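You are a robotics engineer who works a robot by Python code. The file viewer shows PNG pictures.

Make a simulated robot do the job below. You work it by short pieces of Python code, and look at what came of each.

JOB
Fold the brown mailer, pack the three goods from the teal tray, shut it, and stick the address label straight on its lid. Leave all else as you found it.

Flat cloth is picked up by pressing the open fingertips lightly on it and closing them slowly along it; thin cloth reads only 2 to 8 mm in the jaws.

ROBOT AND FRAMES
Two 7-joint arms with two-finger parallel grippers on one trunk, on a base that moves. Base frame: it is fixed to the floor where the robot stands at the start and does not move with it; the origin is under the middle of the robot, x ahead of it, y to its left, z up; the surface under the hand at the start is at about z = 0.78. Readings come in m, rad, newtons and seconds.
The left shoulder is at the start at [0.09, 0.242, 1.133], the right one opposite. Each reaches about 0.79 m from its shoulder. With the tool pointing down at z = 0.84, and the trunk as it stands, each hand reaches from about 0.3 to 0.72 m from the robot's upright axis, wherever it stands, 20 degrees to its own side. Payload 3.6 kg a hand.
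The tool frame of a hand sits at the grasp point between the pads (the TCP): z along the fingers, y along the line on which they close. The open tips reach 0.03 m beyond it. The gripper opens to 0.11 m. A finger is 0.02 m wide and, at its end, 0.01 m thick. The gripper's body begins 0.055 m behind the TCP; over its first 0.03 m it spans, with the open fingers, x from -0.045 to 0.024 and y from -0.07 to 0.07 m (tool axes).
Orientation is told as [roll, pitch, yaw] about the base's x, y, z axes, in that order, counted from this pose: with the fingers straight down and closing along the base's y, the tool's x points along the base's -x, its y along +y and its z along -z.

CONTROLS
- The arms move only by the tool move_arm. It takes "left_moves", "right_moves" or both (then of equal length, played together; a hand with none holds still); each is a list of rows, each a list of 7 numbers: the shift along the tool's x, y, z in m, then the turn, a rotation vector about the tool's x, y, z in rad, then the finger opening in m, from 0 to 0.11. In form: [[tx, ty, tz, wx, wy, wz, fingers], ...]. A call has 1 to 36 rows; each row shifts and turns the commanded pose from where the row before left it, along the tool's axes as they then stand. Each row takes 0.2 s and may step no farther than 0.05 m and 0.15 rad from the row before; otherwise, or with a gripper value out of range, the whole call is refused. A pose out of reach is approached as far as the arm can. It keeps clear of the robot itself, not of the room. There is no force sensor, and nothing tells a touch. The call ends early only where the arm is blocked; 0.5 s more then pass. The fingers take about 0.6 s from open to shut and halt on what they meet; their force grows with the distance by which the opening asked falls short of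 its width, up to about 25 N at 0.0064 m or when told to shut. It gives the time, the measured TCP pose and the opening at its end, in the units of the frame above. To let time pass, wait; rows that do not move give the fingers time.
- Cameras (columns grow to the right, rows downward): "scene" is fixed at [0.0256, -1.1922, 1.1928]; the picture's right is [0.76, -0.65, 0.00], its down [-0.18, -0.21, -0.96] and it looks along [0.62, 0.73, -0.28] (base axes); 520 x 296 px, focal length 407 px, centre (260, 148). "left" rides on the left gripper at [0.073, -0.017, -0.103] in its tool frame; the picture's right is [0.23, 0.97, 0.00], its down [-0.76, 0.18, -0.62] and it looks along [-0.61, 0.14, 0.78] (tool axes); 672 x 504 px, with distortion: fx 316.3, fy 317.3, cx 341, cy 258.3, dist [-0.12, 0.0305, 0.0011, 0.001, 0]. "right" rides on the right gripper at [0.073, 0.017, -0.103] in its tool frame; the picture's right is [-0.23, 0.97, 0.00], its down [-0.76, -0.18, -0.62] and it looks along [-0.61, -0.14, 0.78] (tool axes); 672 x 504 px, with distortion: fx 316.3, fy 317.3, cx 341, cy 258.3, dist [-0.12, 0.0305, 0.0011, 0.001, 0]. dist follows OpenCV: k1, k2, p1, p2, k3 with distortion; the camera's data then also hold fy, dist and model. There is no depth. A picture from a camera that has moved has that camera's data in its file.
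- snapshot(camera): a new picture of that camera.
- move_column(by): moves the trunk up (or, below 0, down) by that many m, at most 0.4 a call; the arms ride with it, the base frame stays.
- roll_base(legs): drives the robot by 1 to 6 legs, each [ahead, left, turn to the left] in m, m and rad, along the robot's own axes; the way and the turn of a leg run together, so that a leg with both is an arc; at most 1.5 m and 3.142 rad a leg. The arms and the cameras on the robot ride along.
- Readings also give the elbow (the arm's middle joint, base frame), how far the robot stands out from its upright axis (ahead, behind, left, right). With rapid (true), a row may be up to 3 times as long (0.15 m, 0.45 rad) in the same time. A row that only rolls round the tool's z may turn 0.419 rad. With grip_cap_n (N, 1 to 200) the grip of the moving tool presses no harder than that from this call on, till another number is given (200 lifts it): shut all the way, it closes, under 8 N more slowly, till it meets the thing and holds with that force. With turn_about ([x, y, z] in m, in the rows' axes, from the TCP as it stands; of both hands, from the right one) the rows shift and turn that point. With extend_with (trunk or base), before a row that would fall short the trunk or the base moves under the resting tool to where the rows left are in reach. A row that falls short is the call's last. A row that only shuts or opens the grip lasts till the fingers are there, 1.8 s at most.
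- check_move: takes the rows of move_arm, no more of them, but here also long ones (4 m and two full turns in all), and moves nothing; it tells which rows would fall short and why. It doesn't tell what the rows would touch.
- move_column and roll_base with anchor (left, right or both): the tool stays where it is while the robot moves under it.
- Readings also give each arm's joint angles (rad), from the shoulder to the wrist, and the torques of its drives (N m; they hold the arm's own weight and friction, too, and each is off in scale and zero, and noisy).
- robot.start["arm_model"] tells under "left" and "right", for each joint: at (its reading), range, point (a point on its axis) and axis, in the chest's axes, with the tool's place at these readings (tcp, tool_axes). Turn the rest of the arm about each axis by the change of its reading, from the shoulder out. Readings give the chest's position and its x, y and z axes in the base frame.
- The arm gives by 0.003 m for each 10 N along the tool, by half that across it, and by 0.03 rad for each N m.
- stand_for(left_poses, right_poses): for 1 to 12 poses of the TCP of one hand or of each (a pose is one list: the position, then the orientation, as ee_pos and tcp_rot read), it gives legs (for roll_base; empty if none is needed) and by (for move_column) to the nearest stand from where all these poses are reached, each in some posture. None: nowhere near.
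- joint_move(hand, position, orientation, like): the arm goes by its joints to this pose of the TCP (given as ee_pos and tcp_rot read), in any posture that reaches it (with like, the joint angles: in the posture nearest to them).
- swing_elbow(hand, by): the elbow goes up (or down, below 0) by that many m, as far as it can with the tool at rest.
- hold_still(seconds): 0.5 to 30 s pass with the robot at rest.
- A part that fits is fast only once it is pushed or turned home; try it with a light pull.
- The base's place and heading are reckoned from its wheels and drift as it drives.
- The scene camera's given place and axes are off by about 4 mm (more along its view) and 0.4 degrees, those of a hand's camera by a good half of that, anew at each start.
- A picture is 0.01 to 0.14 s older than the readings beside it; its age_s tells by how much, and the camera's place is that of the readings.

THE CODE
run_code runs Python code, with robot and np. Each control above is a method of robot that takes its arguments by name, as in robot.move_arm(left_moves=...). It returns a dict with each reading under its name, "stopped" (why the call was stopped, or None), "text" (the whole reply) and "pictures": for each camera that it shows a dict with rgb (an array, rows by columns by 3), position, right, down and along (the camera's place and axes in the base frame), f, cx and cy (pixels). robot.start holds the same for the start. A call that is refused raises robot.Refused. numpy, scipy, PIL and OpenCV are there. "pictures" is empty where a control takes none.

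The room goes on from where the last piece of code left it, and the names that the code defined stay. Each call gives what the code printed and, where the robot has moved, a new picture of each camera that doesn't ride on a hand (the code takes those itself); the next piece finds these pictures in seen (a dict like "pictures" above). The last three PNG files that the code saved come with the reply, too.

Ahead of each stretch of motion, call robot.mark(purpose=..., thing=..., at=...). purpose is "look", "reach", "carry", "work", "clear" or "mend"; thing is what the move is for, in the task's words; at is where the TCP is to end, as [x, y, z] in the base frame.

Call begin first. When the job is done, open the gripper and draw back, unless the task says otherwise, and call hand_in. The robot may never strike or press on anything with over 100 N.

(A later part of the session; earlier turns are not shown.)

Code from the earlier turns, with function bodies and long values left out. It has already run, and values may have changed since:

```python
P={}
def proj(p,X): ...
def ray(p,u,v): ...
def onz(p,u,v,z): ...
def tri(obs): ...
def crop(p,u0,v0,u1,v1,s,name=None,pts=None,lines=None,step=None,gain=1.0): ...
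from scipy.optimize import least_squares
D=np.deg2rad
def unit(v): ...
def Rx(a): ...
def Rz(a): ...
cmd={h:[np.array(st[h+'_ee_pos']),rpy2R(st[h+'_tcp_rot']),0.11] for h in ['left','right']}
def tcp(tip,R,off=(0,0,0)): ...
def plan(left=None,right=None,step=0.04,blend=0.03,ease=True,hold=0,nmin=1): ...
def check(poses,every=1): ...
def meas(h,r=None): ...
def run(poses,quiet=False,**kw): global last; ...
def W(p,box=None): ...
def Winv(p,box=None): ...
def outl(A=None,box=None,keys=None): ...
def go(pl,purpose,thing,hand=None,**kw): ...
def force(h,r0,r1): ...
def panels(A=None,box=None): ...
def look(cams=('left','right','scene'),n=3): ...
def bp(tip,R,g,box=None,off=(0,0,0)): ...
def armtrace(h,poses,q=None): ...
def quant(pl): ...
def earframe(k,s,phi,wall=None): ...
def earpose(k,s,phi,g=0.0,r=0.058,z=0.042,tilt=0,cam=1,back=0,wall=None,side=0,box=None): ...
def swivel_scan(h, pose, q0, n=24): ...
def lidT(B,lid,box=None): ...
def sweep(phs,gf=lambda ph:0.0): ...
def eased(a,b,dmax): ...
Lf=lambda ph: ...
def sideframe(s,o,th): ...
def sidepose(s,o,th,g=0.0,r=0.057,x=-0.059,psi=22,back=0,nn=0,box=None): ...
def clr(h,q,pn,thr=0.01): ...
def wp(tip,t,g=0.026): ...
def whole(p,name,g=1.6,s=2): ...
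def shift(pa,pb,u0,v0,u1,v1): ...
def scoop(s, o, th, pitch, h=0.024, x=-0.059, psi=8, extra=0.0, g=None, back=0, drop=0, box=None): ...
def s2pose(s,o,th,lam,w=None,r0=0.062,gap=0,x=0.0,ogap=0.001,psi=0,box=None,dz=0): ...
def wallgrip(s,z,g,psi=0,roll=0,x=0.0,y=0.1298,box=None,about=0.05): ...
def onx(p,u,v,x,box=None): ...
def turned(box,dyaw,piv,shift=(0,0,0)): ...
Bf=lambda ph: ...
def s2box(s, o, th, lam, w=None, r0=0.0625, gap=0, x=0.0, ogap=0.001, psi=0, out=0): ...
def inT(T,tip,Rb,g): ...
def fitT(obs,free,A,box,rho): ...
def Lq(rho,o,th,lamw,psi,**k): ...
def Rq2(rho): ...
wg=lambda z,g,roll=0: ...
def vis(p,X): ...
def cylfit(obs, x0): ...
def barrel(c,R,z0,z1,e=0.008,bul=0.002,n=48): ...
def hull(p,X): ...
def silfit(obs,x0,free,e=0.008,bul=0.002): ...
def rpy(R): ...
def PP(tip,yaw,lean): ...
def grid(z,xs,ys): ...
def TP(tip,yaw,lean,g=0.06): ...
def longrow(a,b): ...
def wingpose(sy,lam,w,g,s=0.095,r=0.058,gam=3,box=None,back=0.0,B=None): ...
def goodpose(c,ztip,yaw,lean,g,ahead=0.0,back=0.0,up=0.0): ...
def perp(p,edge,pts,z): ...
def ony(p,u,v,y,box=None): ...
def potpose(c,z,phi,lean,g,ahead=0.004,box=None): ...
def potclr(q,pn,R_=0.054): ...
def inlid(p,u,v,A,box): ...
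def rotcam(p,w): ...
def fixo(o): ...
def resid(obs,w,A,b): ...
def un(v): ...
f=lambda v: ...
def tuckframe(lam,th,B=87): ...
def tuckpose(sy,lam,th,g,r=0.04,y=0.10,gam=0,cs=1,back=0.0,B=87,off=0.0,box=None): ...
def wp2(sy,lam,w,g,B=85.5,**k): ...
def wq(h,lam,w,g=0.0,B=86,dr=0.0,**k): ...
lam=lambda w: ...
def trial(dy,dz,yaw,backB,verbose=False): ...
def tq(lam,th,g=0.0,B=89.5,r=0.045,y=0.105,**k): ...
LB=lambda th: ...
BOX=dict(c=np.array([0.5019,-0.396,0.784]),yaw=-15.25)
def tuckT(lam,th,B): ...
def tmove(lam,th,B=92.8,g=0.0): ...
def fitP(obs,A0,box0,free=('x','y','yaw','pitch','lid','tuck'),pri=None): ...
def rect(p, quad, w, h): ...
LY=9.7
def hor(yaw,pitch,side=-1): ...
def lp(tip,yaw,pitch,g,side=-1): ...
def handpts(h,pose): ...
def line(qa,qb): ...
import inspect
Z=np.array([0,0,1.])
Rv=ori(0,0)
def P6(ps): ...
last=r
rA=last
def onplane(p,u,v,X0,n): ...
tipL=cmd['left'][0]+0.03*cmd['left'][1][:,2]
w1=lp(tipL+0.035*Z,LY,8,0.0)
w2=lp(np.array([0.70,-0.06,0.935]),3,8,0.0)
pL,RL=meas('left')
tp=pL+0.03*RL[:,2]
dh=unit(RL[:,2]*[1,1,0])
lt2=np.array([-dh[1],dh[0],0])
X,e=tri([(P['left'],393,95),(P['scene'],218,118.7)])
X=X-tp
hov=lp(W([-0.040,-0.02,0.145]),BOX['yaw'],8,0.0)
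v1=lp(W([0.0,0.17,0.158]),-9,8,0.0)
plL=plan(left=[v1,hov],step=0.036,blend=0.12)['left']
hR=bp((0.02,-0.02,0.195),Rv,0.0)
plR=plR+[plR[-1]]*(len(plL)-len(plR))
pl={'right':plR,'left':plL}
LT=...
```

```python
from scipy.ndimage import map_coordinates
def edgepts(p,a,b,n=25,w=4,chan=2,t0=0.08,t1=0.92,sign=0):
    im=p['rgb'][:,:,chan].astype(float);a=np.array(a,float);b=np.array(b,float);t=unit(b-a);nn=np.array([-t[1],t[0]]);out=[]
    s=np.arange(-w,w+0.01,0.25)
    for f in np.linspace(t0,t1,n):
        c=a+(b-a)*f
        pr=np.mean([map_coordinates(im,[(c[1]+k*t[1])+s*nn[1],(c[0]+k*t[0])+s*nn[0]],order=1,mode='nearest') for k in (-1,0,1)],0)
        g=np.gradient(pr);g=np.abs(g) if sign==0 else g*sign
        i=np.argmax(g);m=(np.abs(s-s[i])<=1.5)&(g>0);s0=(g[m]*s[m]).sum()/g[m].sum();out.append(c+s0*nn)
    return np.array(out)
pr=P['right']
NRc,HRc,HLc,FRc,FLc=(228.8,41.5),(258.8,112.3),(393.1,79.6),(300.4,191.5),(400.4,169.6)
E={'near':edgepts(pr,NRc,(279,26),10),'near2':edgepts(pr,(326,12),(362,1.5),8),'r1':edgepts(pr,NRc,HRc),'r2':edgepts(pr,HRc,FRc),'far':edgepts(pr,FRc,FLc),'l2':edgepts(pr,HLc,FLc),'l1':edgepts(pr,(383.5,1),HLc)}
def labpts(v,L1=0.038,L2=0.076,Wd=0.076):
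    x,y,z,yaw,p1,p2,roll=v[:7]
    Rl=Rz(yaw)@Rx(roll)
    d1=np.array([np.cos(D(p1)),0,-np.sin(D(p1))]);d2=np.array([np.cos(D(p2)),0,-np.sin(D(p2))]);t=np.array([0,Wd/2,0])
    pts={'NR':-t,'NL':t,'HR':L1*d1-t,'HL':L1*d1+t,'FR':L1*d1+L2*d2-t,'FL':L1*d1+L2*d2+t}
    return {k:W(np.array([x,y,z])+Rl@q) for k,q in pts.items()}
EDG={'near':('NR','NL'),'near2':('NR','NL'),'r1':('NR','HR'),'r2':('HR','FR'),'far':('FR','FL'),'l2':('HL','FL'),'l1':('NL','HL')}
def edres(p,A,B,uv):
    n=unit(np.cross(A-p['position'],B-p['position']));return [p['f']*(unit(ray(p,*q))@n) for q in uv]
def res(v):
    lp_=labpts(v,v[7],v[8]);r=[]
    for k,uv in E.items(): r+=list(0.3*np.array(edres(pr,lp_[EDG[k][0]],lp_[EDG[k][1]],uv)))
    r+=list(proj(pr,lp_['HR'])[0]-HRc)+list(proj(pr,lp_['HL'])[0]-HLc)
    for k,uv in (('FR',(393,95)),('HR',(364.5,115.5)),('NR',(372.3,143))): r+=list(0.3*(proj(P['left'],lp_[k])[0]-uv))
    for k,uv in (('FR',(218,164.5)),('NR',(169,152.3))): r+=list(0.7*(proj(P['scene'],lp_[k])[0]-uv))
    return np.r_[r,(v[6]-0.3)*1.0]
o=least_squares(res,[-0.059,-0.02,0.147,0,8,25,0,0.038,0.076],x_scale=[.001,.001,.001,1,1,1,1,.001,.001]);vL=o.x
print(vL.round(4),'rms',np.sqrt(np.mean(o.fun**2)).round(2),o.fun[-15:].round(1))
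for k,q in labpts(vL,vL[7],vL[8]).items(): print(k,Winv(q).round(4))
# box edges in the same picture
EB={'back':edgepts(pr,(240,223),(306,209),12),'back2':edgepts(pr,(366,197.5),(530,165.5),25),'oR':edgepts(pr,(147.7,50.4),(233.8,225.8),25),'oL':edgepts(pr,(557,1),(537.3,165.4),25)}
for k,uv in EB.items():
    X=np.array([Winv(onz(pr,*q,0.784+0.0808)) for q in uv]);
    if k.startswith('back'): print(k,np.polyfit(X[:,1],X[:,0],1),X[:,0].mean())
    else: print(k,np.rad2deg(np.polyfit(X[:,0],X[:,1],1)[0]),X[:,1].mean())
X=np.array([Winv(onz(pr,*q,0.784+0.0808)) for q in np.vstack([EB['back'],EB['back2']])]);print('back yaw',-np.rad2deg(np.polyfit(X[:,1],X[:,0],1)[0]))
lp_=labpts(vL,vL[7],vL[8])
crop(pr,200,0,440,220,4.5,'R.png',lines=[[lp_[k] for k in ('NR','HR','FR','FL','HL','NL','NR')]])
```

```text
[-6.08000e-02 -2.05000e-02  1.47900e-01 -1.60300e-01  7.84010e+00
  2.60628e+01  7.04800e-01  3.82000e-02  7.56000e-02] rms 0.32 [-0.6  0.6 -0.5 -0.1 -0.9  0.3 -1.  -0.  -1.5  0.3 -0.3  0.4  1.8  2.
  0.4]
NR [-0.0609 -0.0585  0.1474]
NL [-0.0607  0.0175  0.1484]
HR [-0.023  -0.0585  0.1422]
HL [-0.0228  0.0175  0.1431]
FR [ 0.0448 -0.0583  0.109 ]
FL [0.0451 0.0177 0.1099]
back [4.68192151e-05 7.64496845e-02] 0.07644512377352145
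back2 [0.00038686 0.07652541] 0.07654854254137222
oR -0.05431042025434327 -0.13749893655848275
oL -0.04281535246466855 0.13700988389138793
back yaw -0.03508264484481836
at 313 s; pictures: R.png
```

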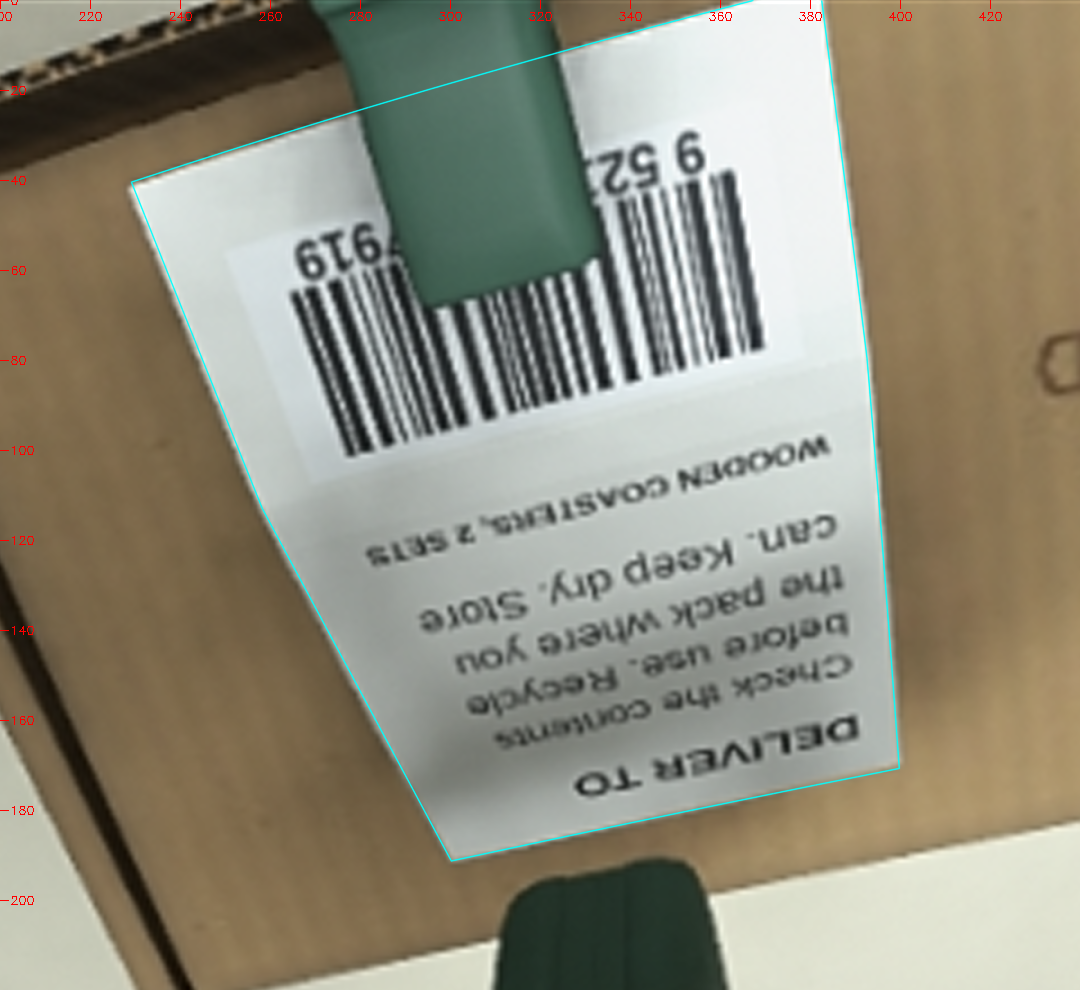

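```python
def lpose(x,z,p,g=0.0,y=-0.0197):
    R=Rz(BOX['yaw']+0.12)@Rx(-0.4)@hor(0,p);return (tcp(W([x,y,z]),R),R,g)
Fx,Fz=0.0585,0.0805
def arc(th,p):
    hx,hz=Fx-0.0757*np.cos(D(th)),Fz+0.0757*np.sin(D(th));return hx-0.0175*np.cos(D(p)),hz+0.0175*np.sin(D(p)),p
pts=[(-0.0375,0.1405,8),(-0.0325,0.1335,8),(-0.0285,0.126,8),(-0.0270,0.1200,8),arc(25,8.5),arc(21,10.5),arc(16.5,13.5),arc(12,16.5),arc(8,19.3),arc(5.2,21.2),arc(3.8,22)]
plL=[lpose(*q) for q in pts]
print(np.round(pts,4))
plR=plan(right=[bp((0.041,-0.02,0.103),Rv,0.028)],step=0.02,nmin=len(plL))['right']
pl={'right':plR,'left':plL};print(len(plR),len(plL));r=check(pl)
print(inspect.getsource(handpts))
from scipy.spatial import cKDTree
def hw(h,pose):
    p,R,g=pose;q=handpts(h,g) if handpts.__code__.co_argcount>=2 else handpts(g);q=q[0] if isinstance(q,tuple) else q;return p+np.asarray(q)@R.T
try:
    for a_,b_ in [(plL[-1],plR[-1]),(plL[-1],bp((0.041,-0.02,0.078),Rv,0.028))]:
        A_,B_=hw('left',a_),hw('right',b_);d_,i_=cKDTree(A_).query(B_);k=d_.argmin();print(d_.min(),Winv(B_[k]).round(3),Winv(A_[i_[k]]).round(3))
except Exception as e: print(e)
```

```text
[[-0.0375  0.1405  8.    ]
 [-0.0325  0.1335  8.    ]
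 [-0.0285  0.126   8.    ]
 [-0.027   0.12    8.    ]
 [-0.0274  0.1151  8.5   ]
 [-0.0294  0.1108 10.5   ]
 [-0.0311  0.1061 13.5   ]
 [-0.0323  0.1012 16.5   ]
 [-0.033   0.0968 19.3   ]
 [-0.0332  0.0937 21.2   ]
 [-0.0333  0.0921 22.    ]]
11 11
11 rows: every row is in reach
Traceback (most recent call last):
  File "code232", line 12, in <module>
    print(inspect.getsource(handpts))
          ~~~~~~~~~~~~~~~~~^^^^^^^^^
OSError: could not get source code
at 313 s; pictures: scene
```

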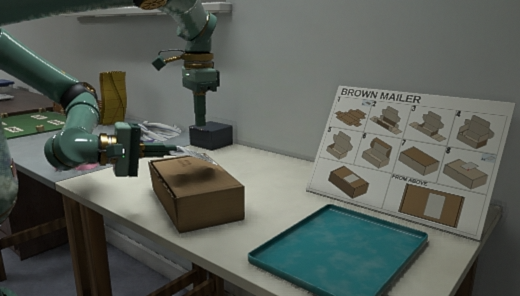

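```python
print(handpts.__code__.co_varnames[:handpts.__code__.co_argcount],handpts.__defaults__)
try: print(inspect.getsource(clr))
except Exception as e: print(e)
crop(P['scene'],40,20,260,200,5.5,'S.png',gain=1.3,pts=[P['right']['position'],P['left']['position']])
```

```text
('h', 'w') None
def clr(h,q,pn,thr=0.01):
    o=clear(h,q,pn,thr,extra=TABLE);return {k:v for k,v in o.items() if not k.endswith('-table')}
at 313 s; pictures: S.png
```

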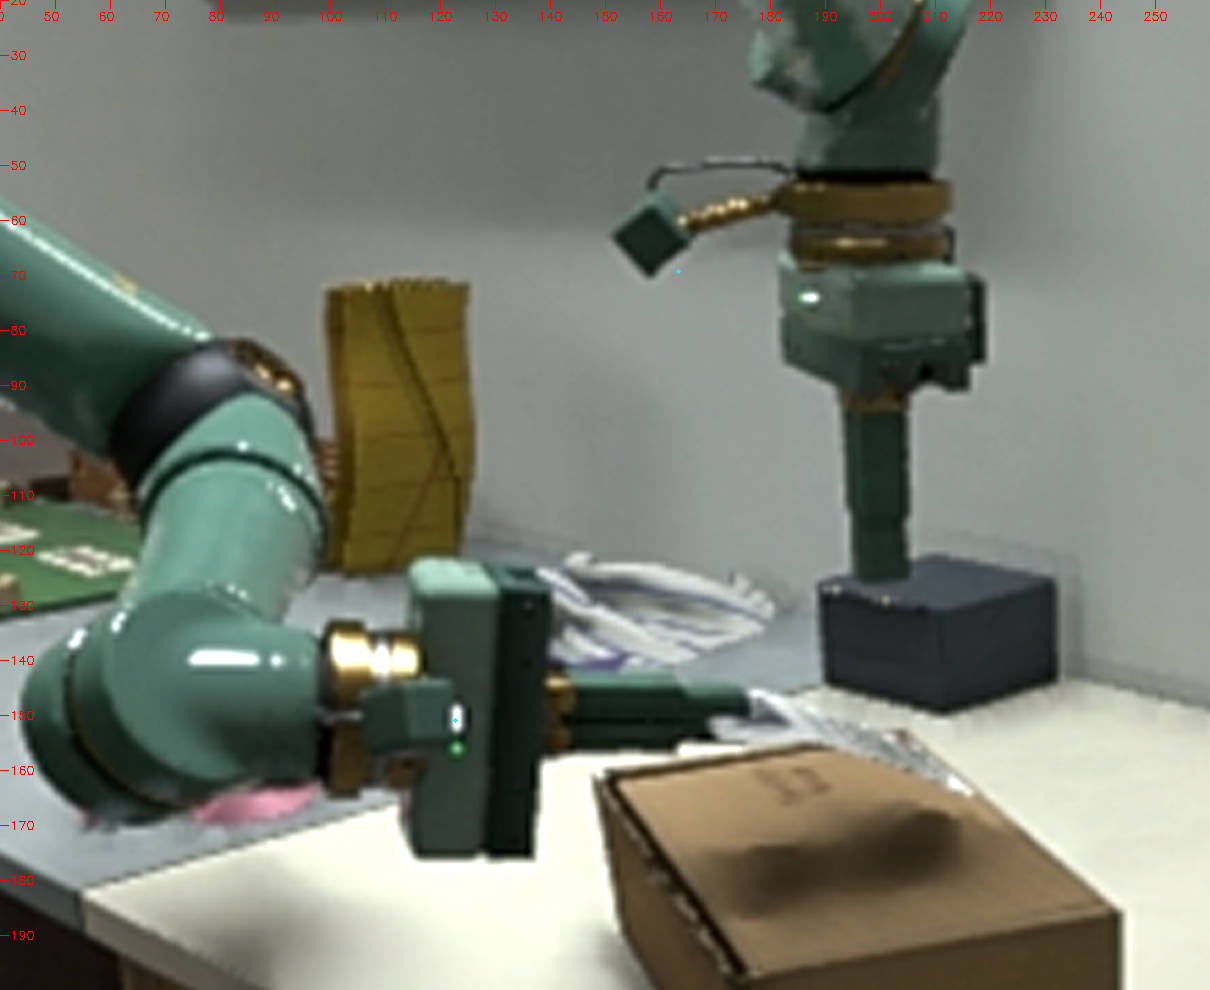

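```python
rL0=last
go(pl,'carry','address label',hand='left')
print('F',force('left',rL0,last).round(1))
look()
LT=np.array([W([x,y,0.0792+0.0012*x/0.057]) for x,y in [(-0.0555,-0.058),(0.0585,-0.058),(0.0585,0.018),(-0.0555,0.018),(-0.0555,-0.058)]])
crop(P['left'],220,20,500,330,3.2,'L.png',lines=[LT]+outl(keys=['lid']))
crop(P['right'],50,0,650,330,2.2,'R.png',lines=[LT]+outl(keys=['lid']))
crop(P['scene'],120,110,260,240,7,'S.png',gain=1.2,lines=[LT])
```

```text
11 rows: every row is in reach
t 315.5
right tip(box) [ 0.041  -0.0209  0.1047] err mm [-0.4 -0.8  1.7] rot [-0.1 -0.2 -0.2] w 0.0285 q [ 1.7   0.05 -1.98  1.06  2.19 -1.44  1.44] tau [18.2  1.   5.1 -0.8 -0.1  0.   0.2] elb [ 0.32 -0.59  1.2 ]
left tip(box) [-0.0322 -0.0204  0.0926] err mm [ 0.8 -1.   0.5] rot [ 0.1 -0.   0.1] w 0.0001 q [ 1.06  0.19 -1.83  1.81  0.38 -2.03 -2.25] tau [14.5 -4.   1.   4.4 -0.7 -0.5 -0.2] elb [ 0.35 -0.08  1.02]
F [-0.6 -0.   0.6]
at 316 s; pictures: scene, L.png, R.png, S.png
```

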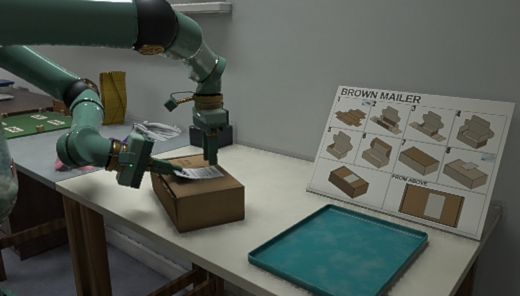

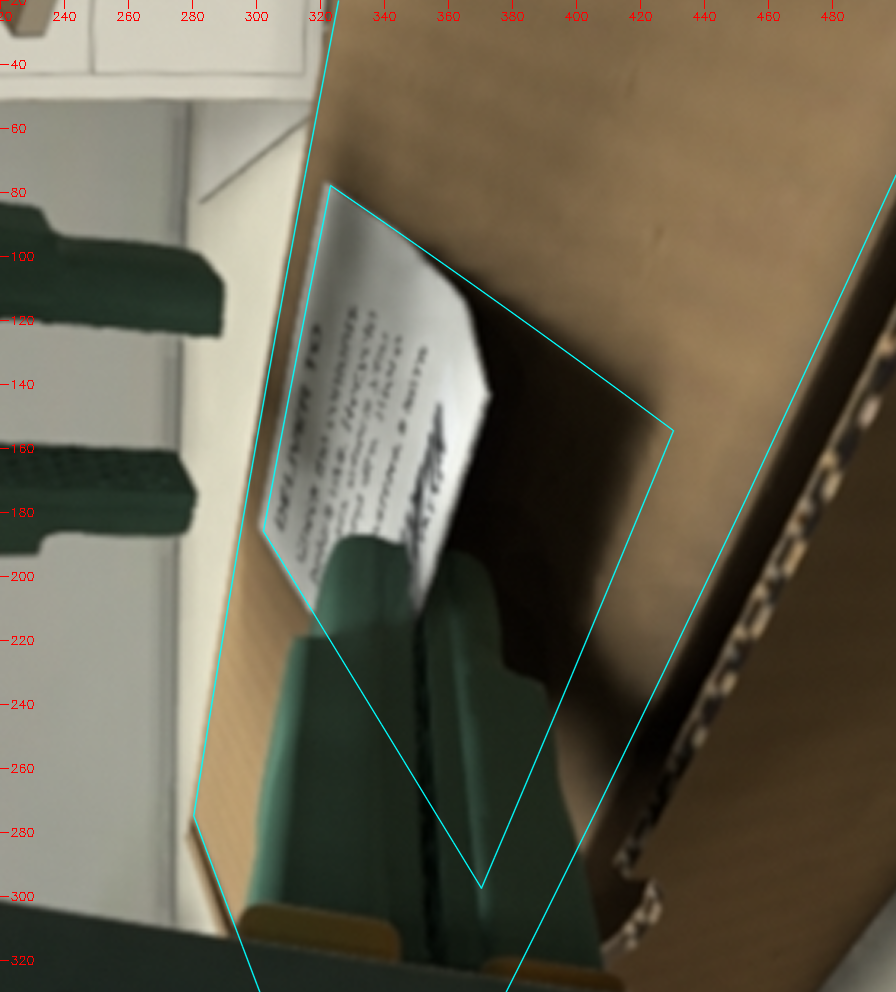

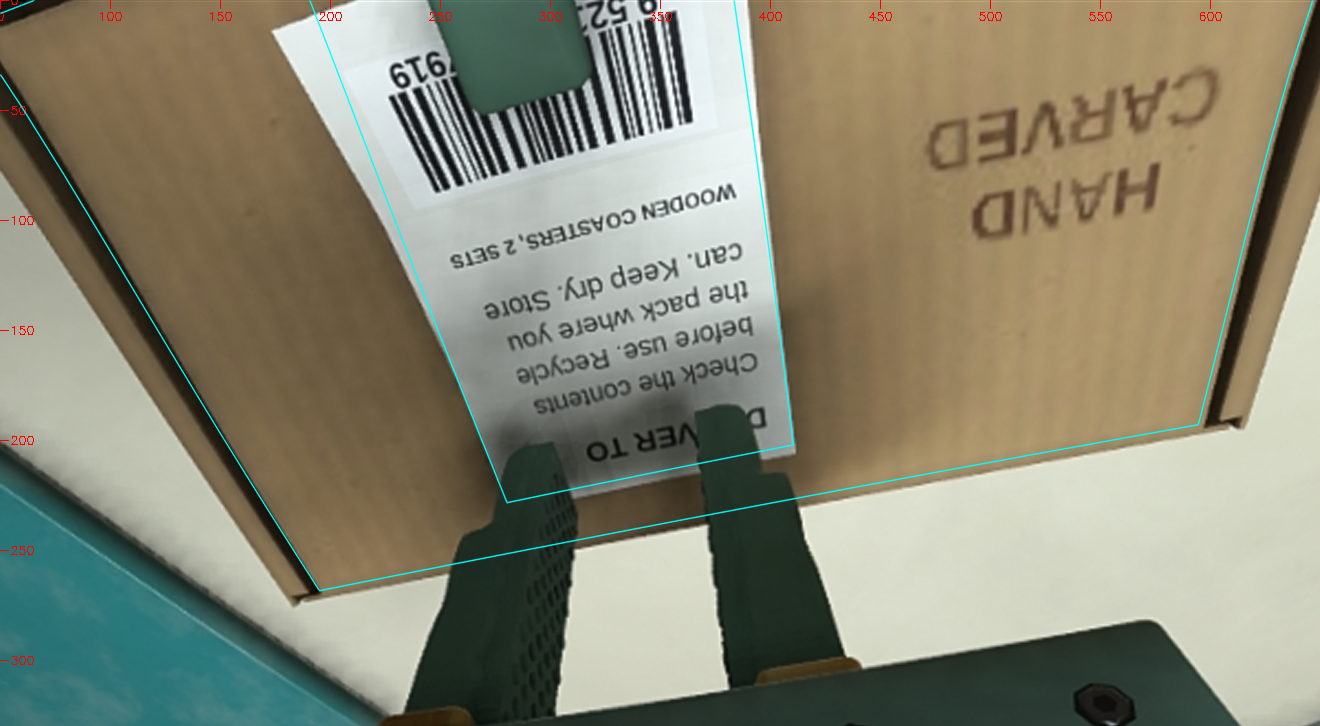

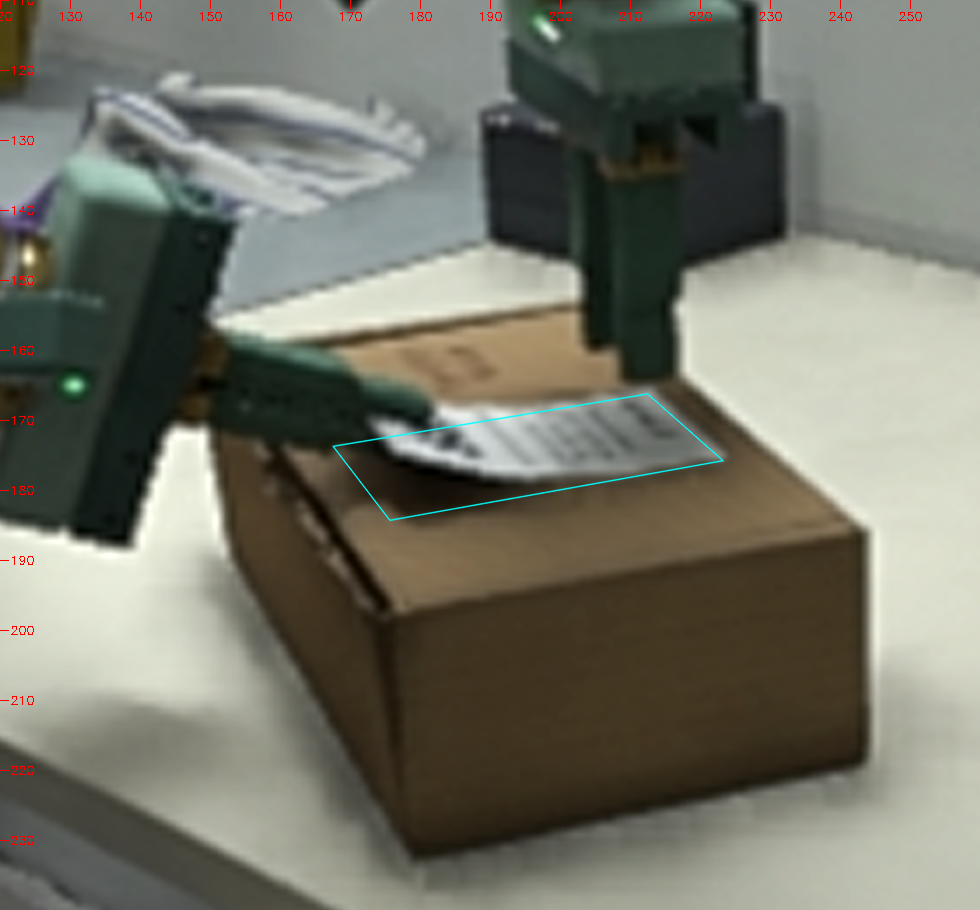

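```python
pr=P['right']
def lidz(x): return 0.0795+0.024*x
def boxedge(p,uv):
    X=np.array([Winv(onz(p,*q,0.784+0.08)) for q in uv]);return np.array([Winv(onz(p,*q,0.784+lidz(x[0]))) for q,x in zip(uv,X)])
Xl=boxedge(pr,edgepts(pr,(403.5,140),(411.5,206),15));Xr=boxedge(pr,edgepts(pr,(250,160),(272,208),12));Xf=boxedge(pr,np.vstack([edgepts(pr,(313,226),(367,215),10),edgepts(pr,(397,209.5),(411,206.5),3)]))
print('left',np.rad2deg(np.polyfit(Xl[:,0],Xl[:,1],1)[0]),Xl.mean(0),'right',np.rad2deg(np.polyfit(Xr[:,0],Xr[:,1],1)[0]),Xr.mean(0),'far',-np.rad2deg(np.polyfit(Xf[:,1],Xf[:,0],1)[0]),Xf.mean(0))
Xb=np.array([Winv(onz(pr,*q,0.784+0.0808)) for q in np.vstack([edgepts(pr,(192,272),(240,262),8),edgepts(pr,(420,228),(600,195),20)])]);print('back',-np.rad2deg(np.polyfit(Xb[:,1],Xb[:,0],1)[0]),Xb.mean(0))
skew=-np.rad2deg(np.polyfit(Xf[:,1],Xf[:,0],1)[0])+np.rad2deg(np.polyfit(Xb[:,1],Xb[:,0],1)[0]);print('skew',skew)
if abs(skew)<1.2:
    def rp(x,z,g=0.028,y=-0.0195): return bp((x,y,z),Rv,g)
    rR0=last
    pl={'right':[rp(0.044,0.096),rp(0.047,0.088),rp(0.0475,0.083),rp(0.0475,0.0795),rp(0.0475,0.0772),rp(0.0475,0.0772)]}
    go(pl,'work','address label')
    print('F',force('right',rR0,last).round(1))
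    look()
    crop(P['left'],220,20,500,330,3.2,'L.png',lines=[LT]+outl(keys=['lid']))
    crop(P['right'],50,0,650,330,2.2,'R.png',lines=[LT]+outl(keys=['lid']))
    crop(P['scene'],120,110,260,240,7,'S.png',gain=1.2)
```

```text
left -0.05857443772261663 [0.04124812 0.01836269 0.08049604] right 0.7349798265637202 [ 0.02940527 -0.05798978  0.08020796] far 0.18766914279067148 [ 0.0609014  -0.01421467  0.08097592]
back -0.013444294972090723 [0.07754889 0.02206047 0.0808    ]
skew 0.2011134377627622
6 rows: every row is in reach
t 316.8
right tip(box) [ 0.0464 -0.0181  0.08  ] err mm [-0.9  1.7  2.8] rot [-0.2 -0.4 -0.2] w 0.0286 q [ 1.63  0.01 -1.98  0.97  2.16 -1.41  1.39] tau [17.1 -0.3  4.2 -0.4  0.2  0.1  0.2] elb [ 0.31 -0.58  1.18]
F [ 0.8 -0.8  2.9]
at 317 s; pictures: scene, L.png, R.png, S.png
```

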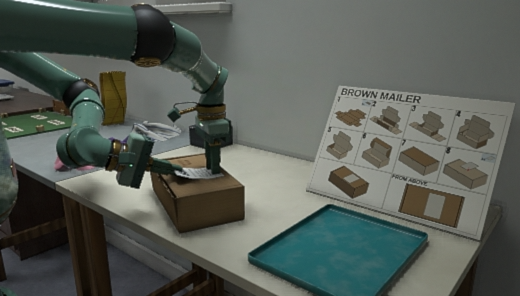

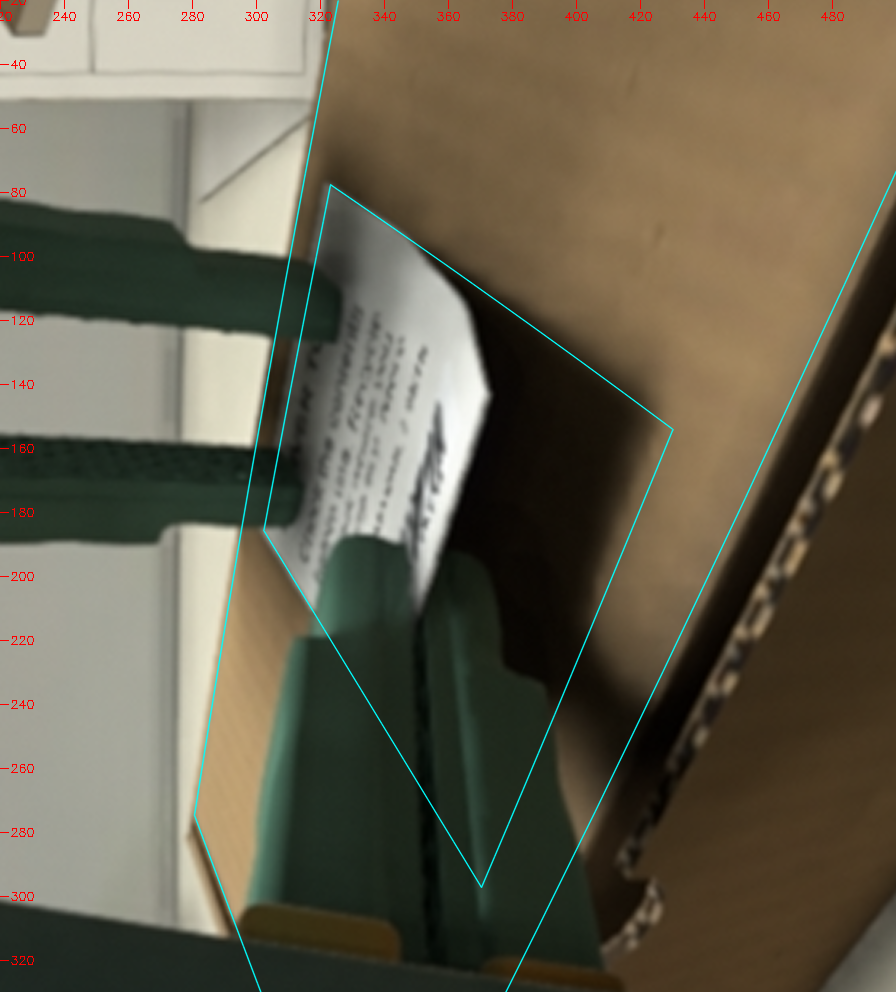

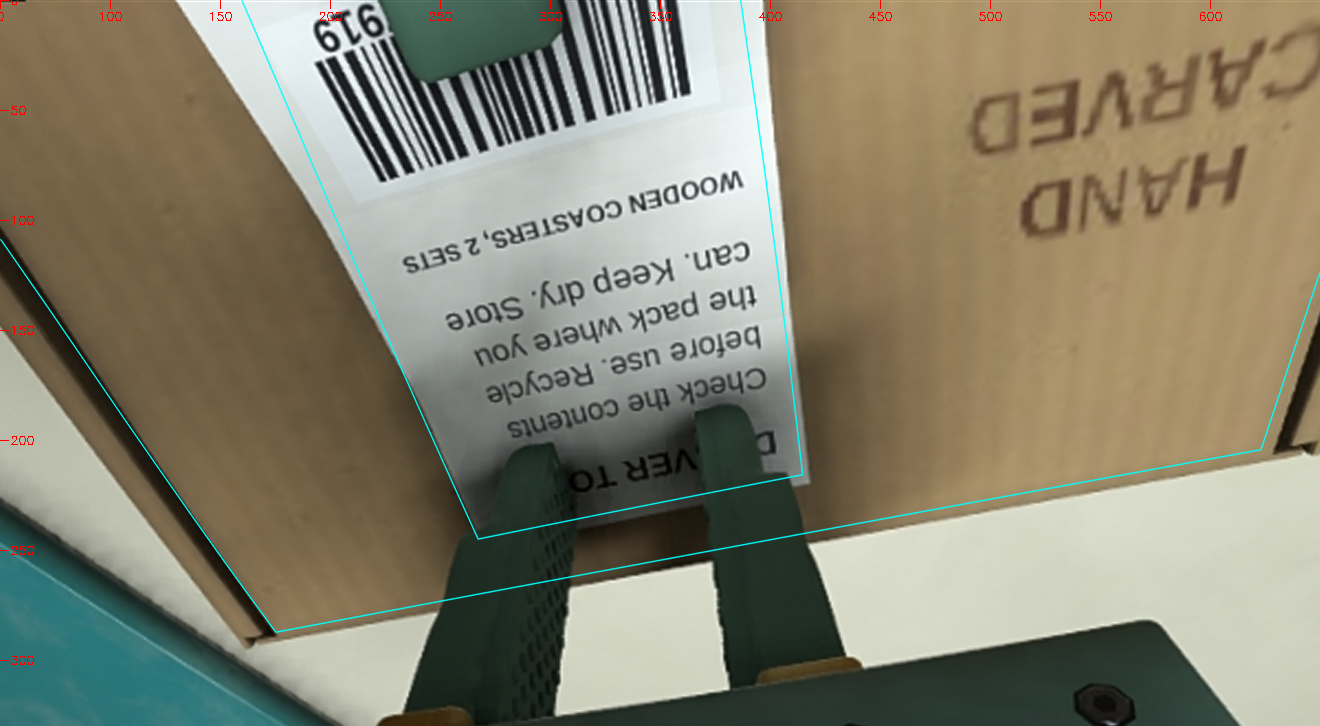

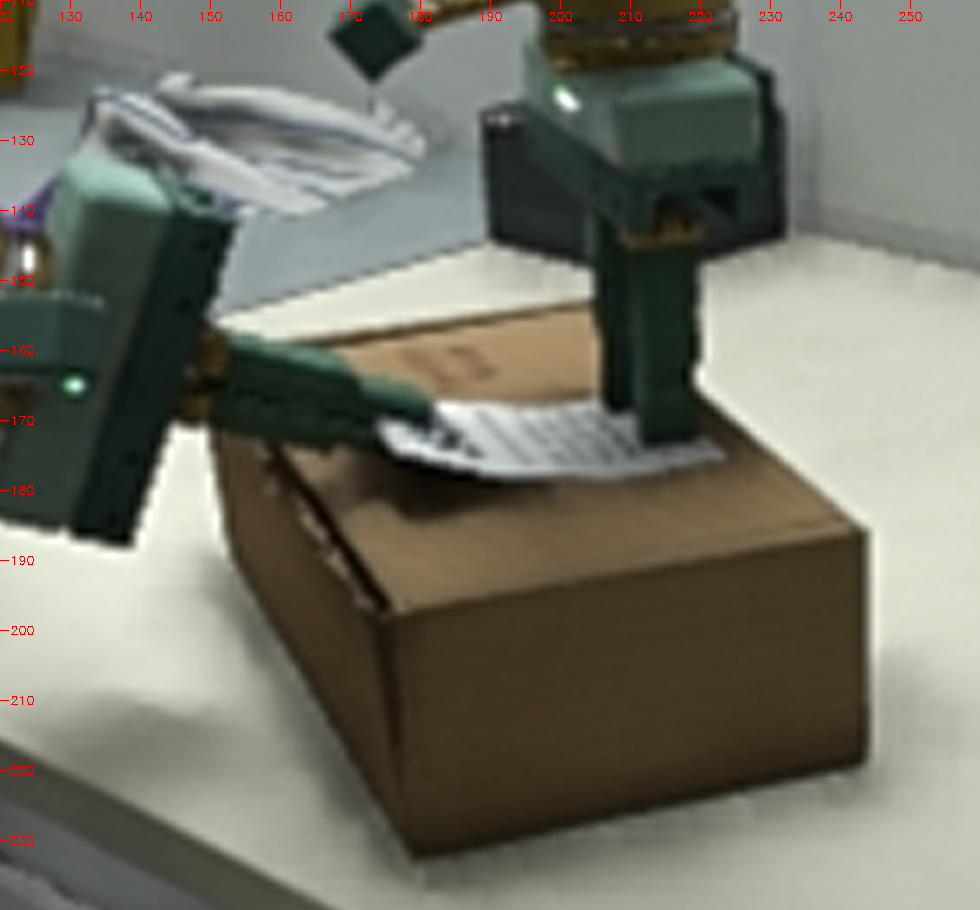

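```python
robot.mark(purpose='work',thing='address label',at=[float(x) for x in rp(0.0475,0.0752)[0]])
run({'right':[rp(0.0475,0.0752)]})
print('F',force('right',rR0,last).round(1))
x0,z0=-0.0333,0.0921
plL=[lpose(x0,z0,22,0.007)]+[lpose(x0-s*np.cos(D(22)),z0+s*np.sin(D(22))-0.0005,22,0.007) for s in (0.005,0.014,0.024,0.034,0.040)]
go({'left':plL},'clear','address label')
print('F',force('right',rR0,last).round(1))
look()
crop(P['left'],220,20,500,330,3.2,'L.png',lines=[LT]+outl(keys=['lid']))
crop(P['right'],50,0,650,330,2.2,'R.png',lines=[LT]+outl(keys=['lid']))
crop(P['scene'],120,110,260,240,7,'S.png',gain=1.2)
```

```text
t 317.2
right tip(box) [ 0.0463 -0.0181  0.0799] err mm [-1.   1.7  4.7] rot [-0.1 -0.5 -0.2] w 0.0286 q [ 1.63  0.02 -1.98  0.97  2.15 -1.41  1.39] tau [13.5  0.8  3.  -0.8 -0.1  0.1  0.1] elb [ 0.31 -0.58  1.18]
F [-0.5 -0.1  9.4]
6 rows: every row is in reach
t 319.0
left tip(box) [-0.0714 -0.0181  0.1072] err mm [-0.7  1.8  0.5] rot [ 0.  -0.2  0.1] w 0.0062 q [ 0.98  0.2  -1.79  1.94  0.39 -2.19 -2.24] tau [12.6 -4.9  0.7  4.4 -0.8 -0.5 -0.1] elb [ 0.34 -0.08  1.  ]
F [0.4 0.3 7.5]
at 319 s; pictures: scene, L.png, R.png, S.png
```

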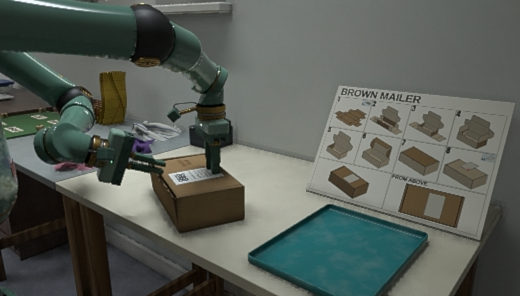

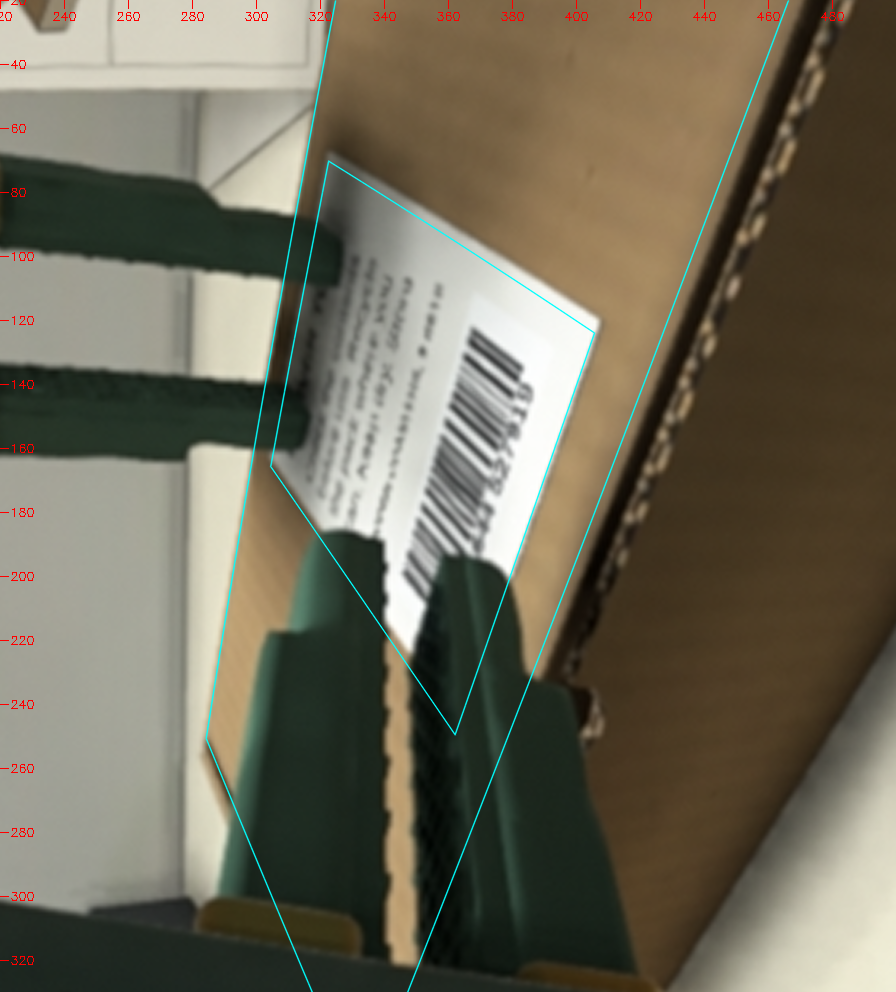

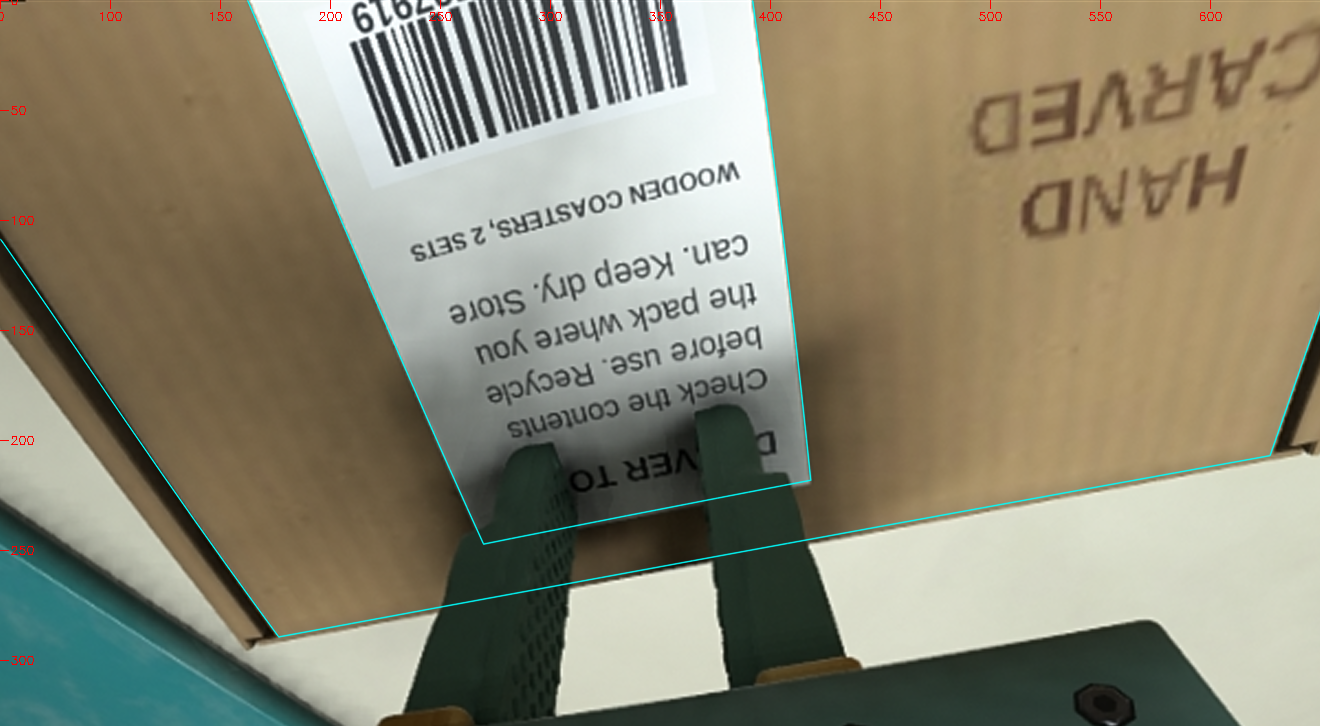

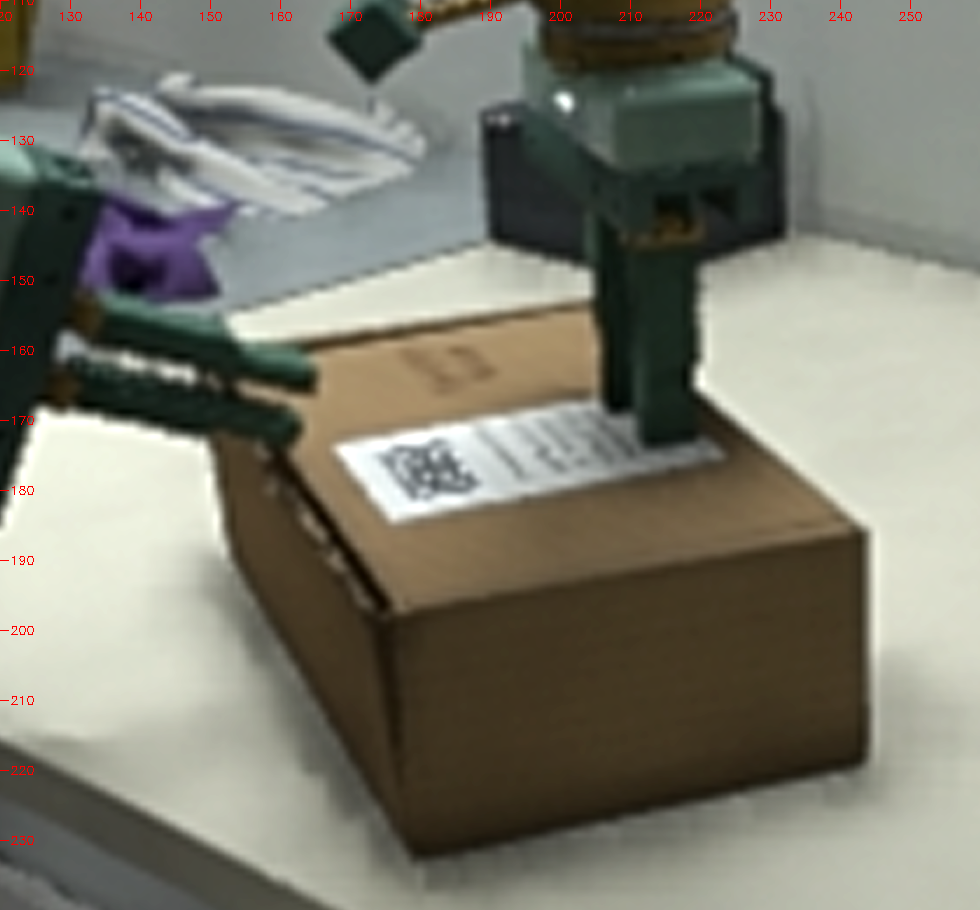

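```python
endL=lp(np.array([0.53,-0.10,0.97]),-5,20,0.07)
vL1=lp(W([-0.072,0.07,0.128]),-13,22,0.02)
plL=plan(left=[vL1,endL],step=0.036,blend=0.08)['left']
def surf(x): return 0.0799+0.033*(x-0.046)
def dabs(xs,x_prev,g=0.028,y=-0.0205,dz=0.0044):
    rows=[]
    for x in xs:
        rows+=[rp(x_prev,surf(x_prev)+0.004,g,y),rp((x+x_prev)/2,surf(x)+0.008,g,y),rp(x,surf(x)+0.004,g,y),rp(x,surf(x)-dz+0.0015,g,y),rp(x,surf(x)-dz,g,y),rp(x,surf(x)-dz,g,y)];x_prev=x
    return rows
plR=dabs([0.025,0.003],0.0475)
n=max(len(plL),len(plR));print(len(plL),len(plR))
plL+= [plL[-1]]*(n-len(plL));plR+=[plR[-1]]*(n-len(plR))
pn=panels()
for a_,b_ in zip(plL,plR): print(Winv(a_[0]+0.03*a_[1][:,2]).round(3),round(a_[2],3),clr('left',a_,pn,0.02),Winv(b_[0]+0.03*b_[1][:,2]).round(4))
armtrace('left',plL[::3]+[plL[-1]])
pl={'left':plL,'right':plR};r=check(pl)
```

```text
10 12
[-0.071 -0.002  0.111] 0.01 {'fP-F': 18} [ 0.0475 -0.0205  0.0839]
[-0.071  0.034  0.12 ] 0.015 {} [ 0.0362 -0.0205  0.0872]
[-0.069  0.07   0.128] 0.02 {} [ 0.025  -0.0205  0.0832]
[-0.067  0.106  0.138] 0.028 {} [ 0.025  -0.0205  0.0763]
[-0.064  0.142  0.147] 0.036 {} [ 0.025  -0.0205  0.0748]
[-0.059  0.178  0.156] 0.044 {} [ 0.025  -0.0205  0.0748]
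[-0.055  0.214  0.165] 0.052 {} [ 0.025  -0.0205  0.0832]
[-0.051  0.25   0.175] 0.06 {} [ 0.014  -0.0205  0.0865]
[-0.048  0.278  0.182] 0.067 {} [ 0.003  -0.0205  0.0825]
[-0.046  0.293  0.186] 0.07 {} [ 0.003  -0.0205  0.0756]
[-0.046  0.293  0.186] 0.07 {} [ 0.003  -0.0205  0.0741]
[-0.046  0.293  0.186] 0.07 {} [ 0.003  -0.0205  0.0741]
[ 0.98  0.26 -1.79  1.99  0.39 -2.2  -2.24] 0.0 elb [ 0.35 -0.06  1.01] wr [ 0.23 -0.33  0.98]
[ 1.07  0.59 -1.81  2.25  0.37 -2.15 -2.24] 0.0 elb [0.36 0.04 1.05] wr [ 0.26 -0.23  1.  ]
[ 1.23  0.93 -1.89  2.38  0.28 -1.91 -2.27] 0.0 elb [0.34 0.13 1.11] wr [ 0.3  -0.15  1.03]
[ 1.38  1.19 -1.97  2.39  0.17 -1.63 -2.35] 0.0002 elb [0.3  0.18 1.16] wr [ 0.32 -0.08  1.05]
[ 1.38  1.19 -1.97  2.39  0.17 -1.63 -2.35] 0.0002 elb [0.3  0.18 1.16] wr [ 0.32 -0.08  1.05]
12 rows: every row is in reach
at 319 s; pictures: scene
```

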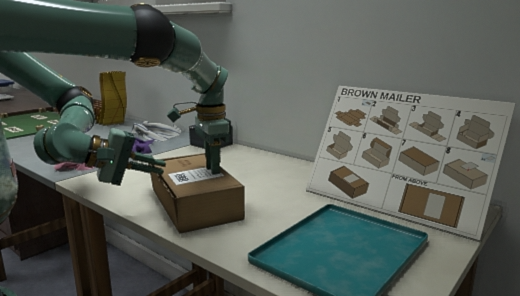

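```python
go(pl,'work','address label',hand='right')
print('F',force('right',rR0,last).round(1))
look(('right','scene'))
crop(P['right'],50,0,650,330,2.2,'R.png',lines=[LT]+outl(keys=['lid']))
crop(P['scene'],120,110,260,240,7,'S.png',gain=1.2)
```

```text
12 rows: every row is in reach
t 321.6
left tip(box) [-0.043   0.2928  0.1864] err mm [ 3.  -0.5  0.3] rot [-0.1 -0.1 -0.1] w 0.0705 q [ 1.35  1.19 -1.93  2.39  0.17 -1.62 -2.37] tau [10.3  2.2  0.8  3.2 -0.6 -0.5 -0.1] elb [0.3  0.18 1.16]
right tip(box) [ 0.002  -0.0194  0.0787] err mm [-0.8  1.3  4.6] rot [ 0.1 -0.1 -0.2] w 0.0286 q [ 1.69  0.09 -2.04  1.25  2.1  -1.32  1.54] tau [14.2  0.5  3.7 -0.4 -0.1  0.2  0.1] elb [ 0.31 -0.6   1.2 ]
F [-0.5 -0.8  7.7]
at 322 s; pictures: scene, R.png, S.png
```

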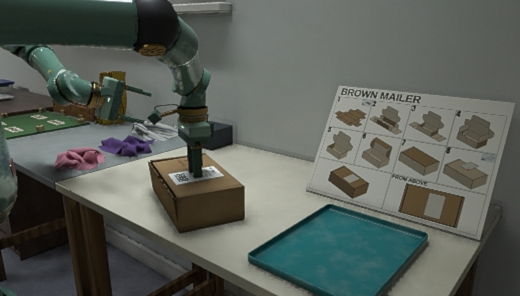

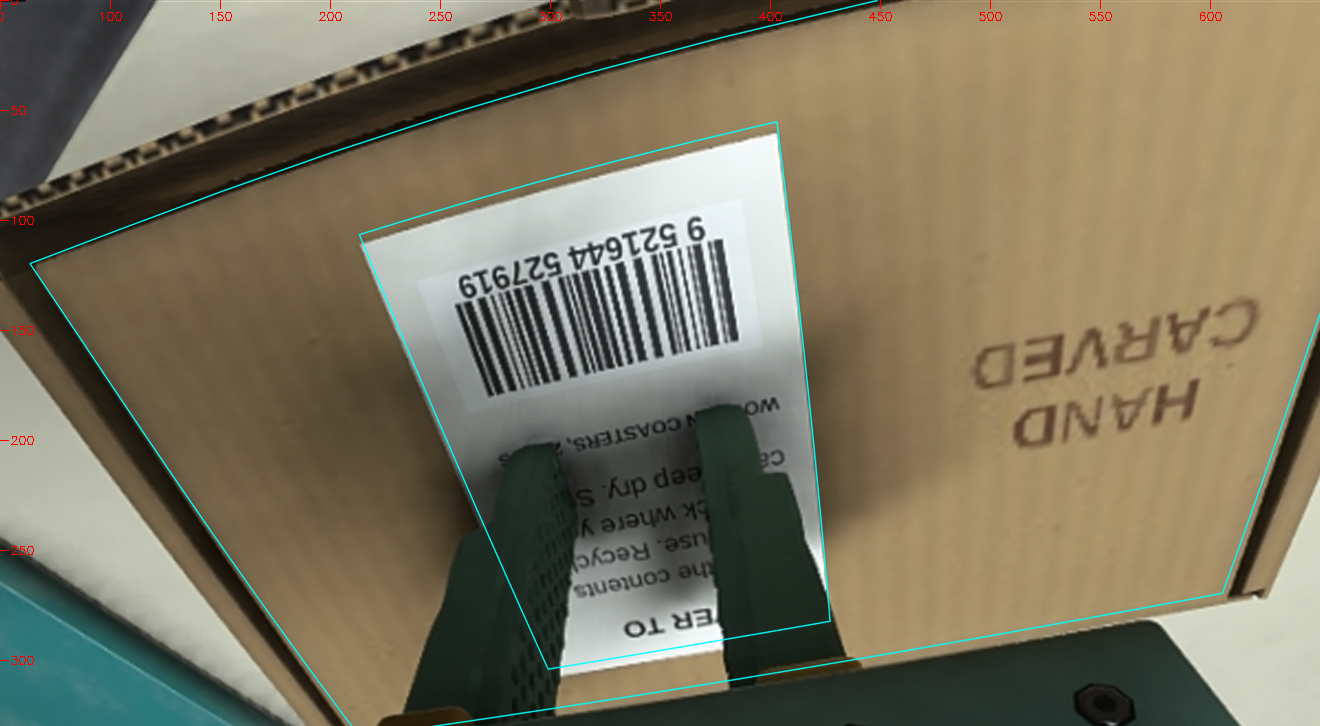

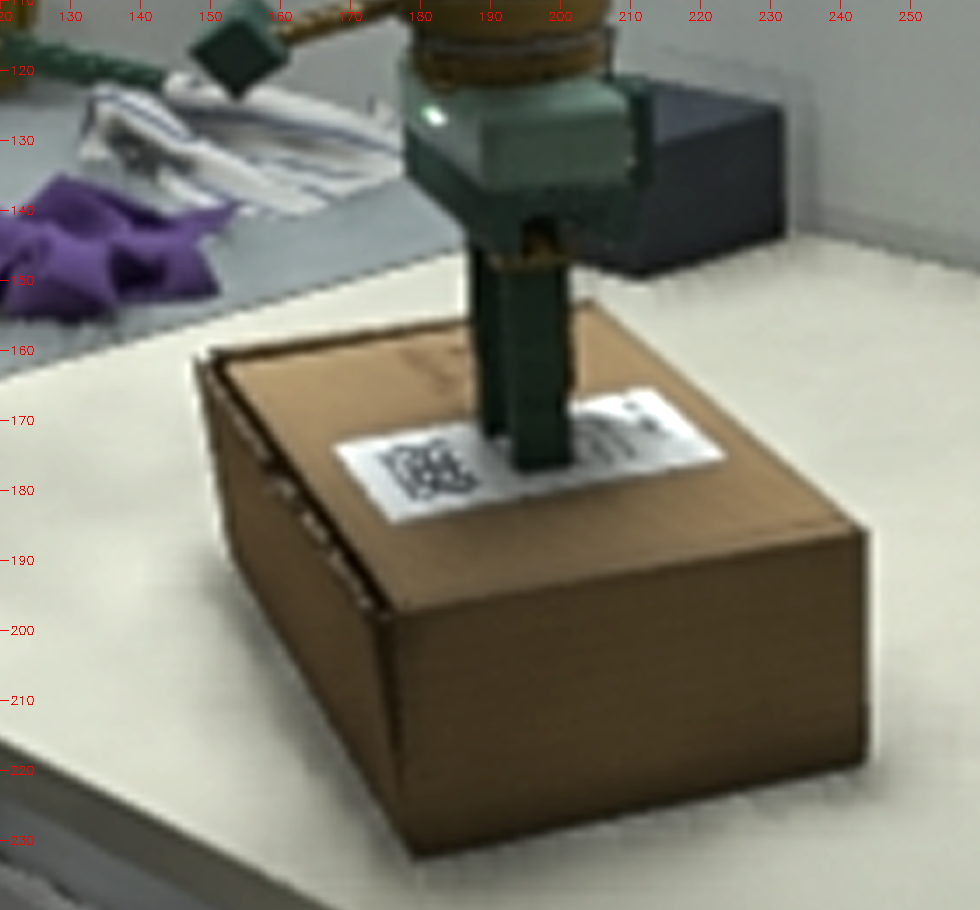

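```python
plR=dabs([-0.019,-0.039],0.003,dz=0.0046)
go({'right':plR},'work','address label')
print('F',force('right',rR0,last).round(1))
rP=last
look(('right','scene'),5);PA=dict(P)
crop(P['right'],0,0,672,360,2,'R.png',lines=[LT]+outl(keys=['lid']))
crop(P['scene'],120,110,260,240,7,'S.png',gain=1.2)
```

```text
12 rows: every row is in reach
t 324.0
right tip(box) [-0.0384 -0.02    0.0772] err mm [0.7 0.2 4.7] rot [ 0.2 -0.1 -0.2] w 0.0286 q [ 1.73  0.13 -2.07  1.45  2.03 -1.27  1.7 ] tau [13.8  1.1  3.6 -0.7 -0.2  0.   0.1] elb [ 0.31 -0.61  1.21]
F [-1.  -0.2  8.2]
at 324 s; pictures: scene, R.png, S.png
```

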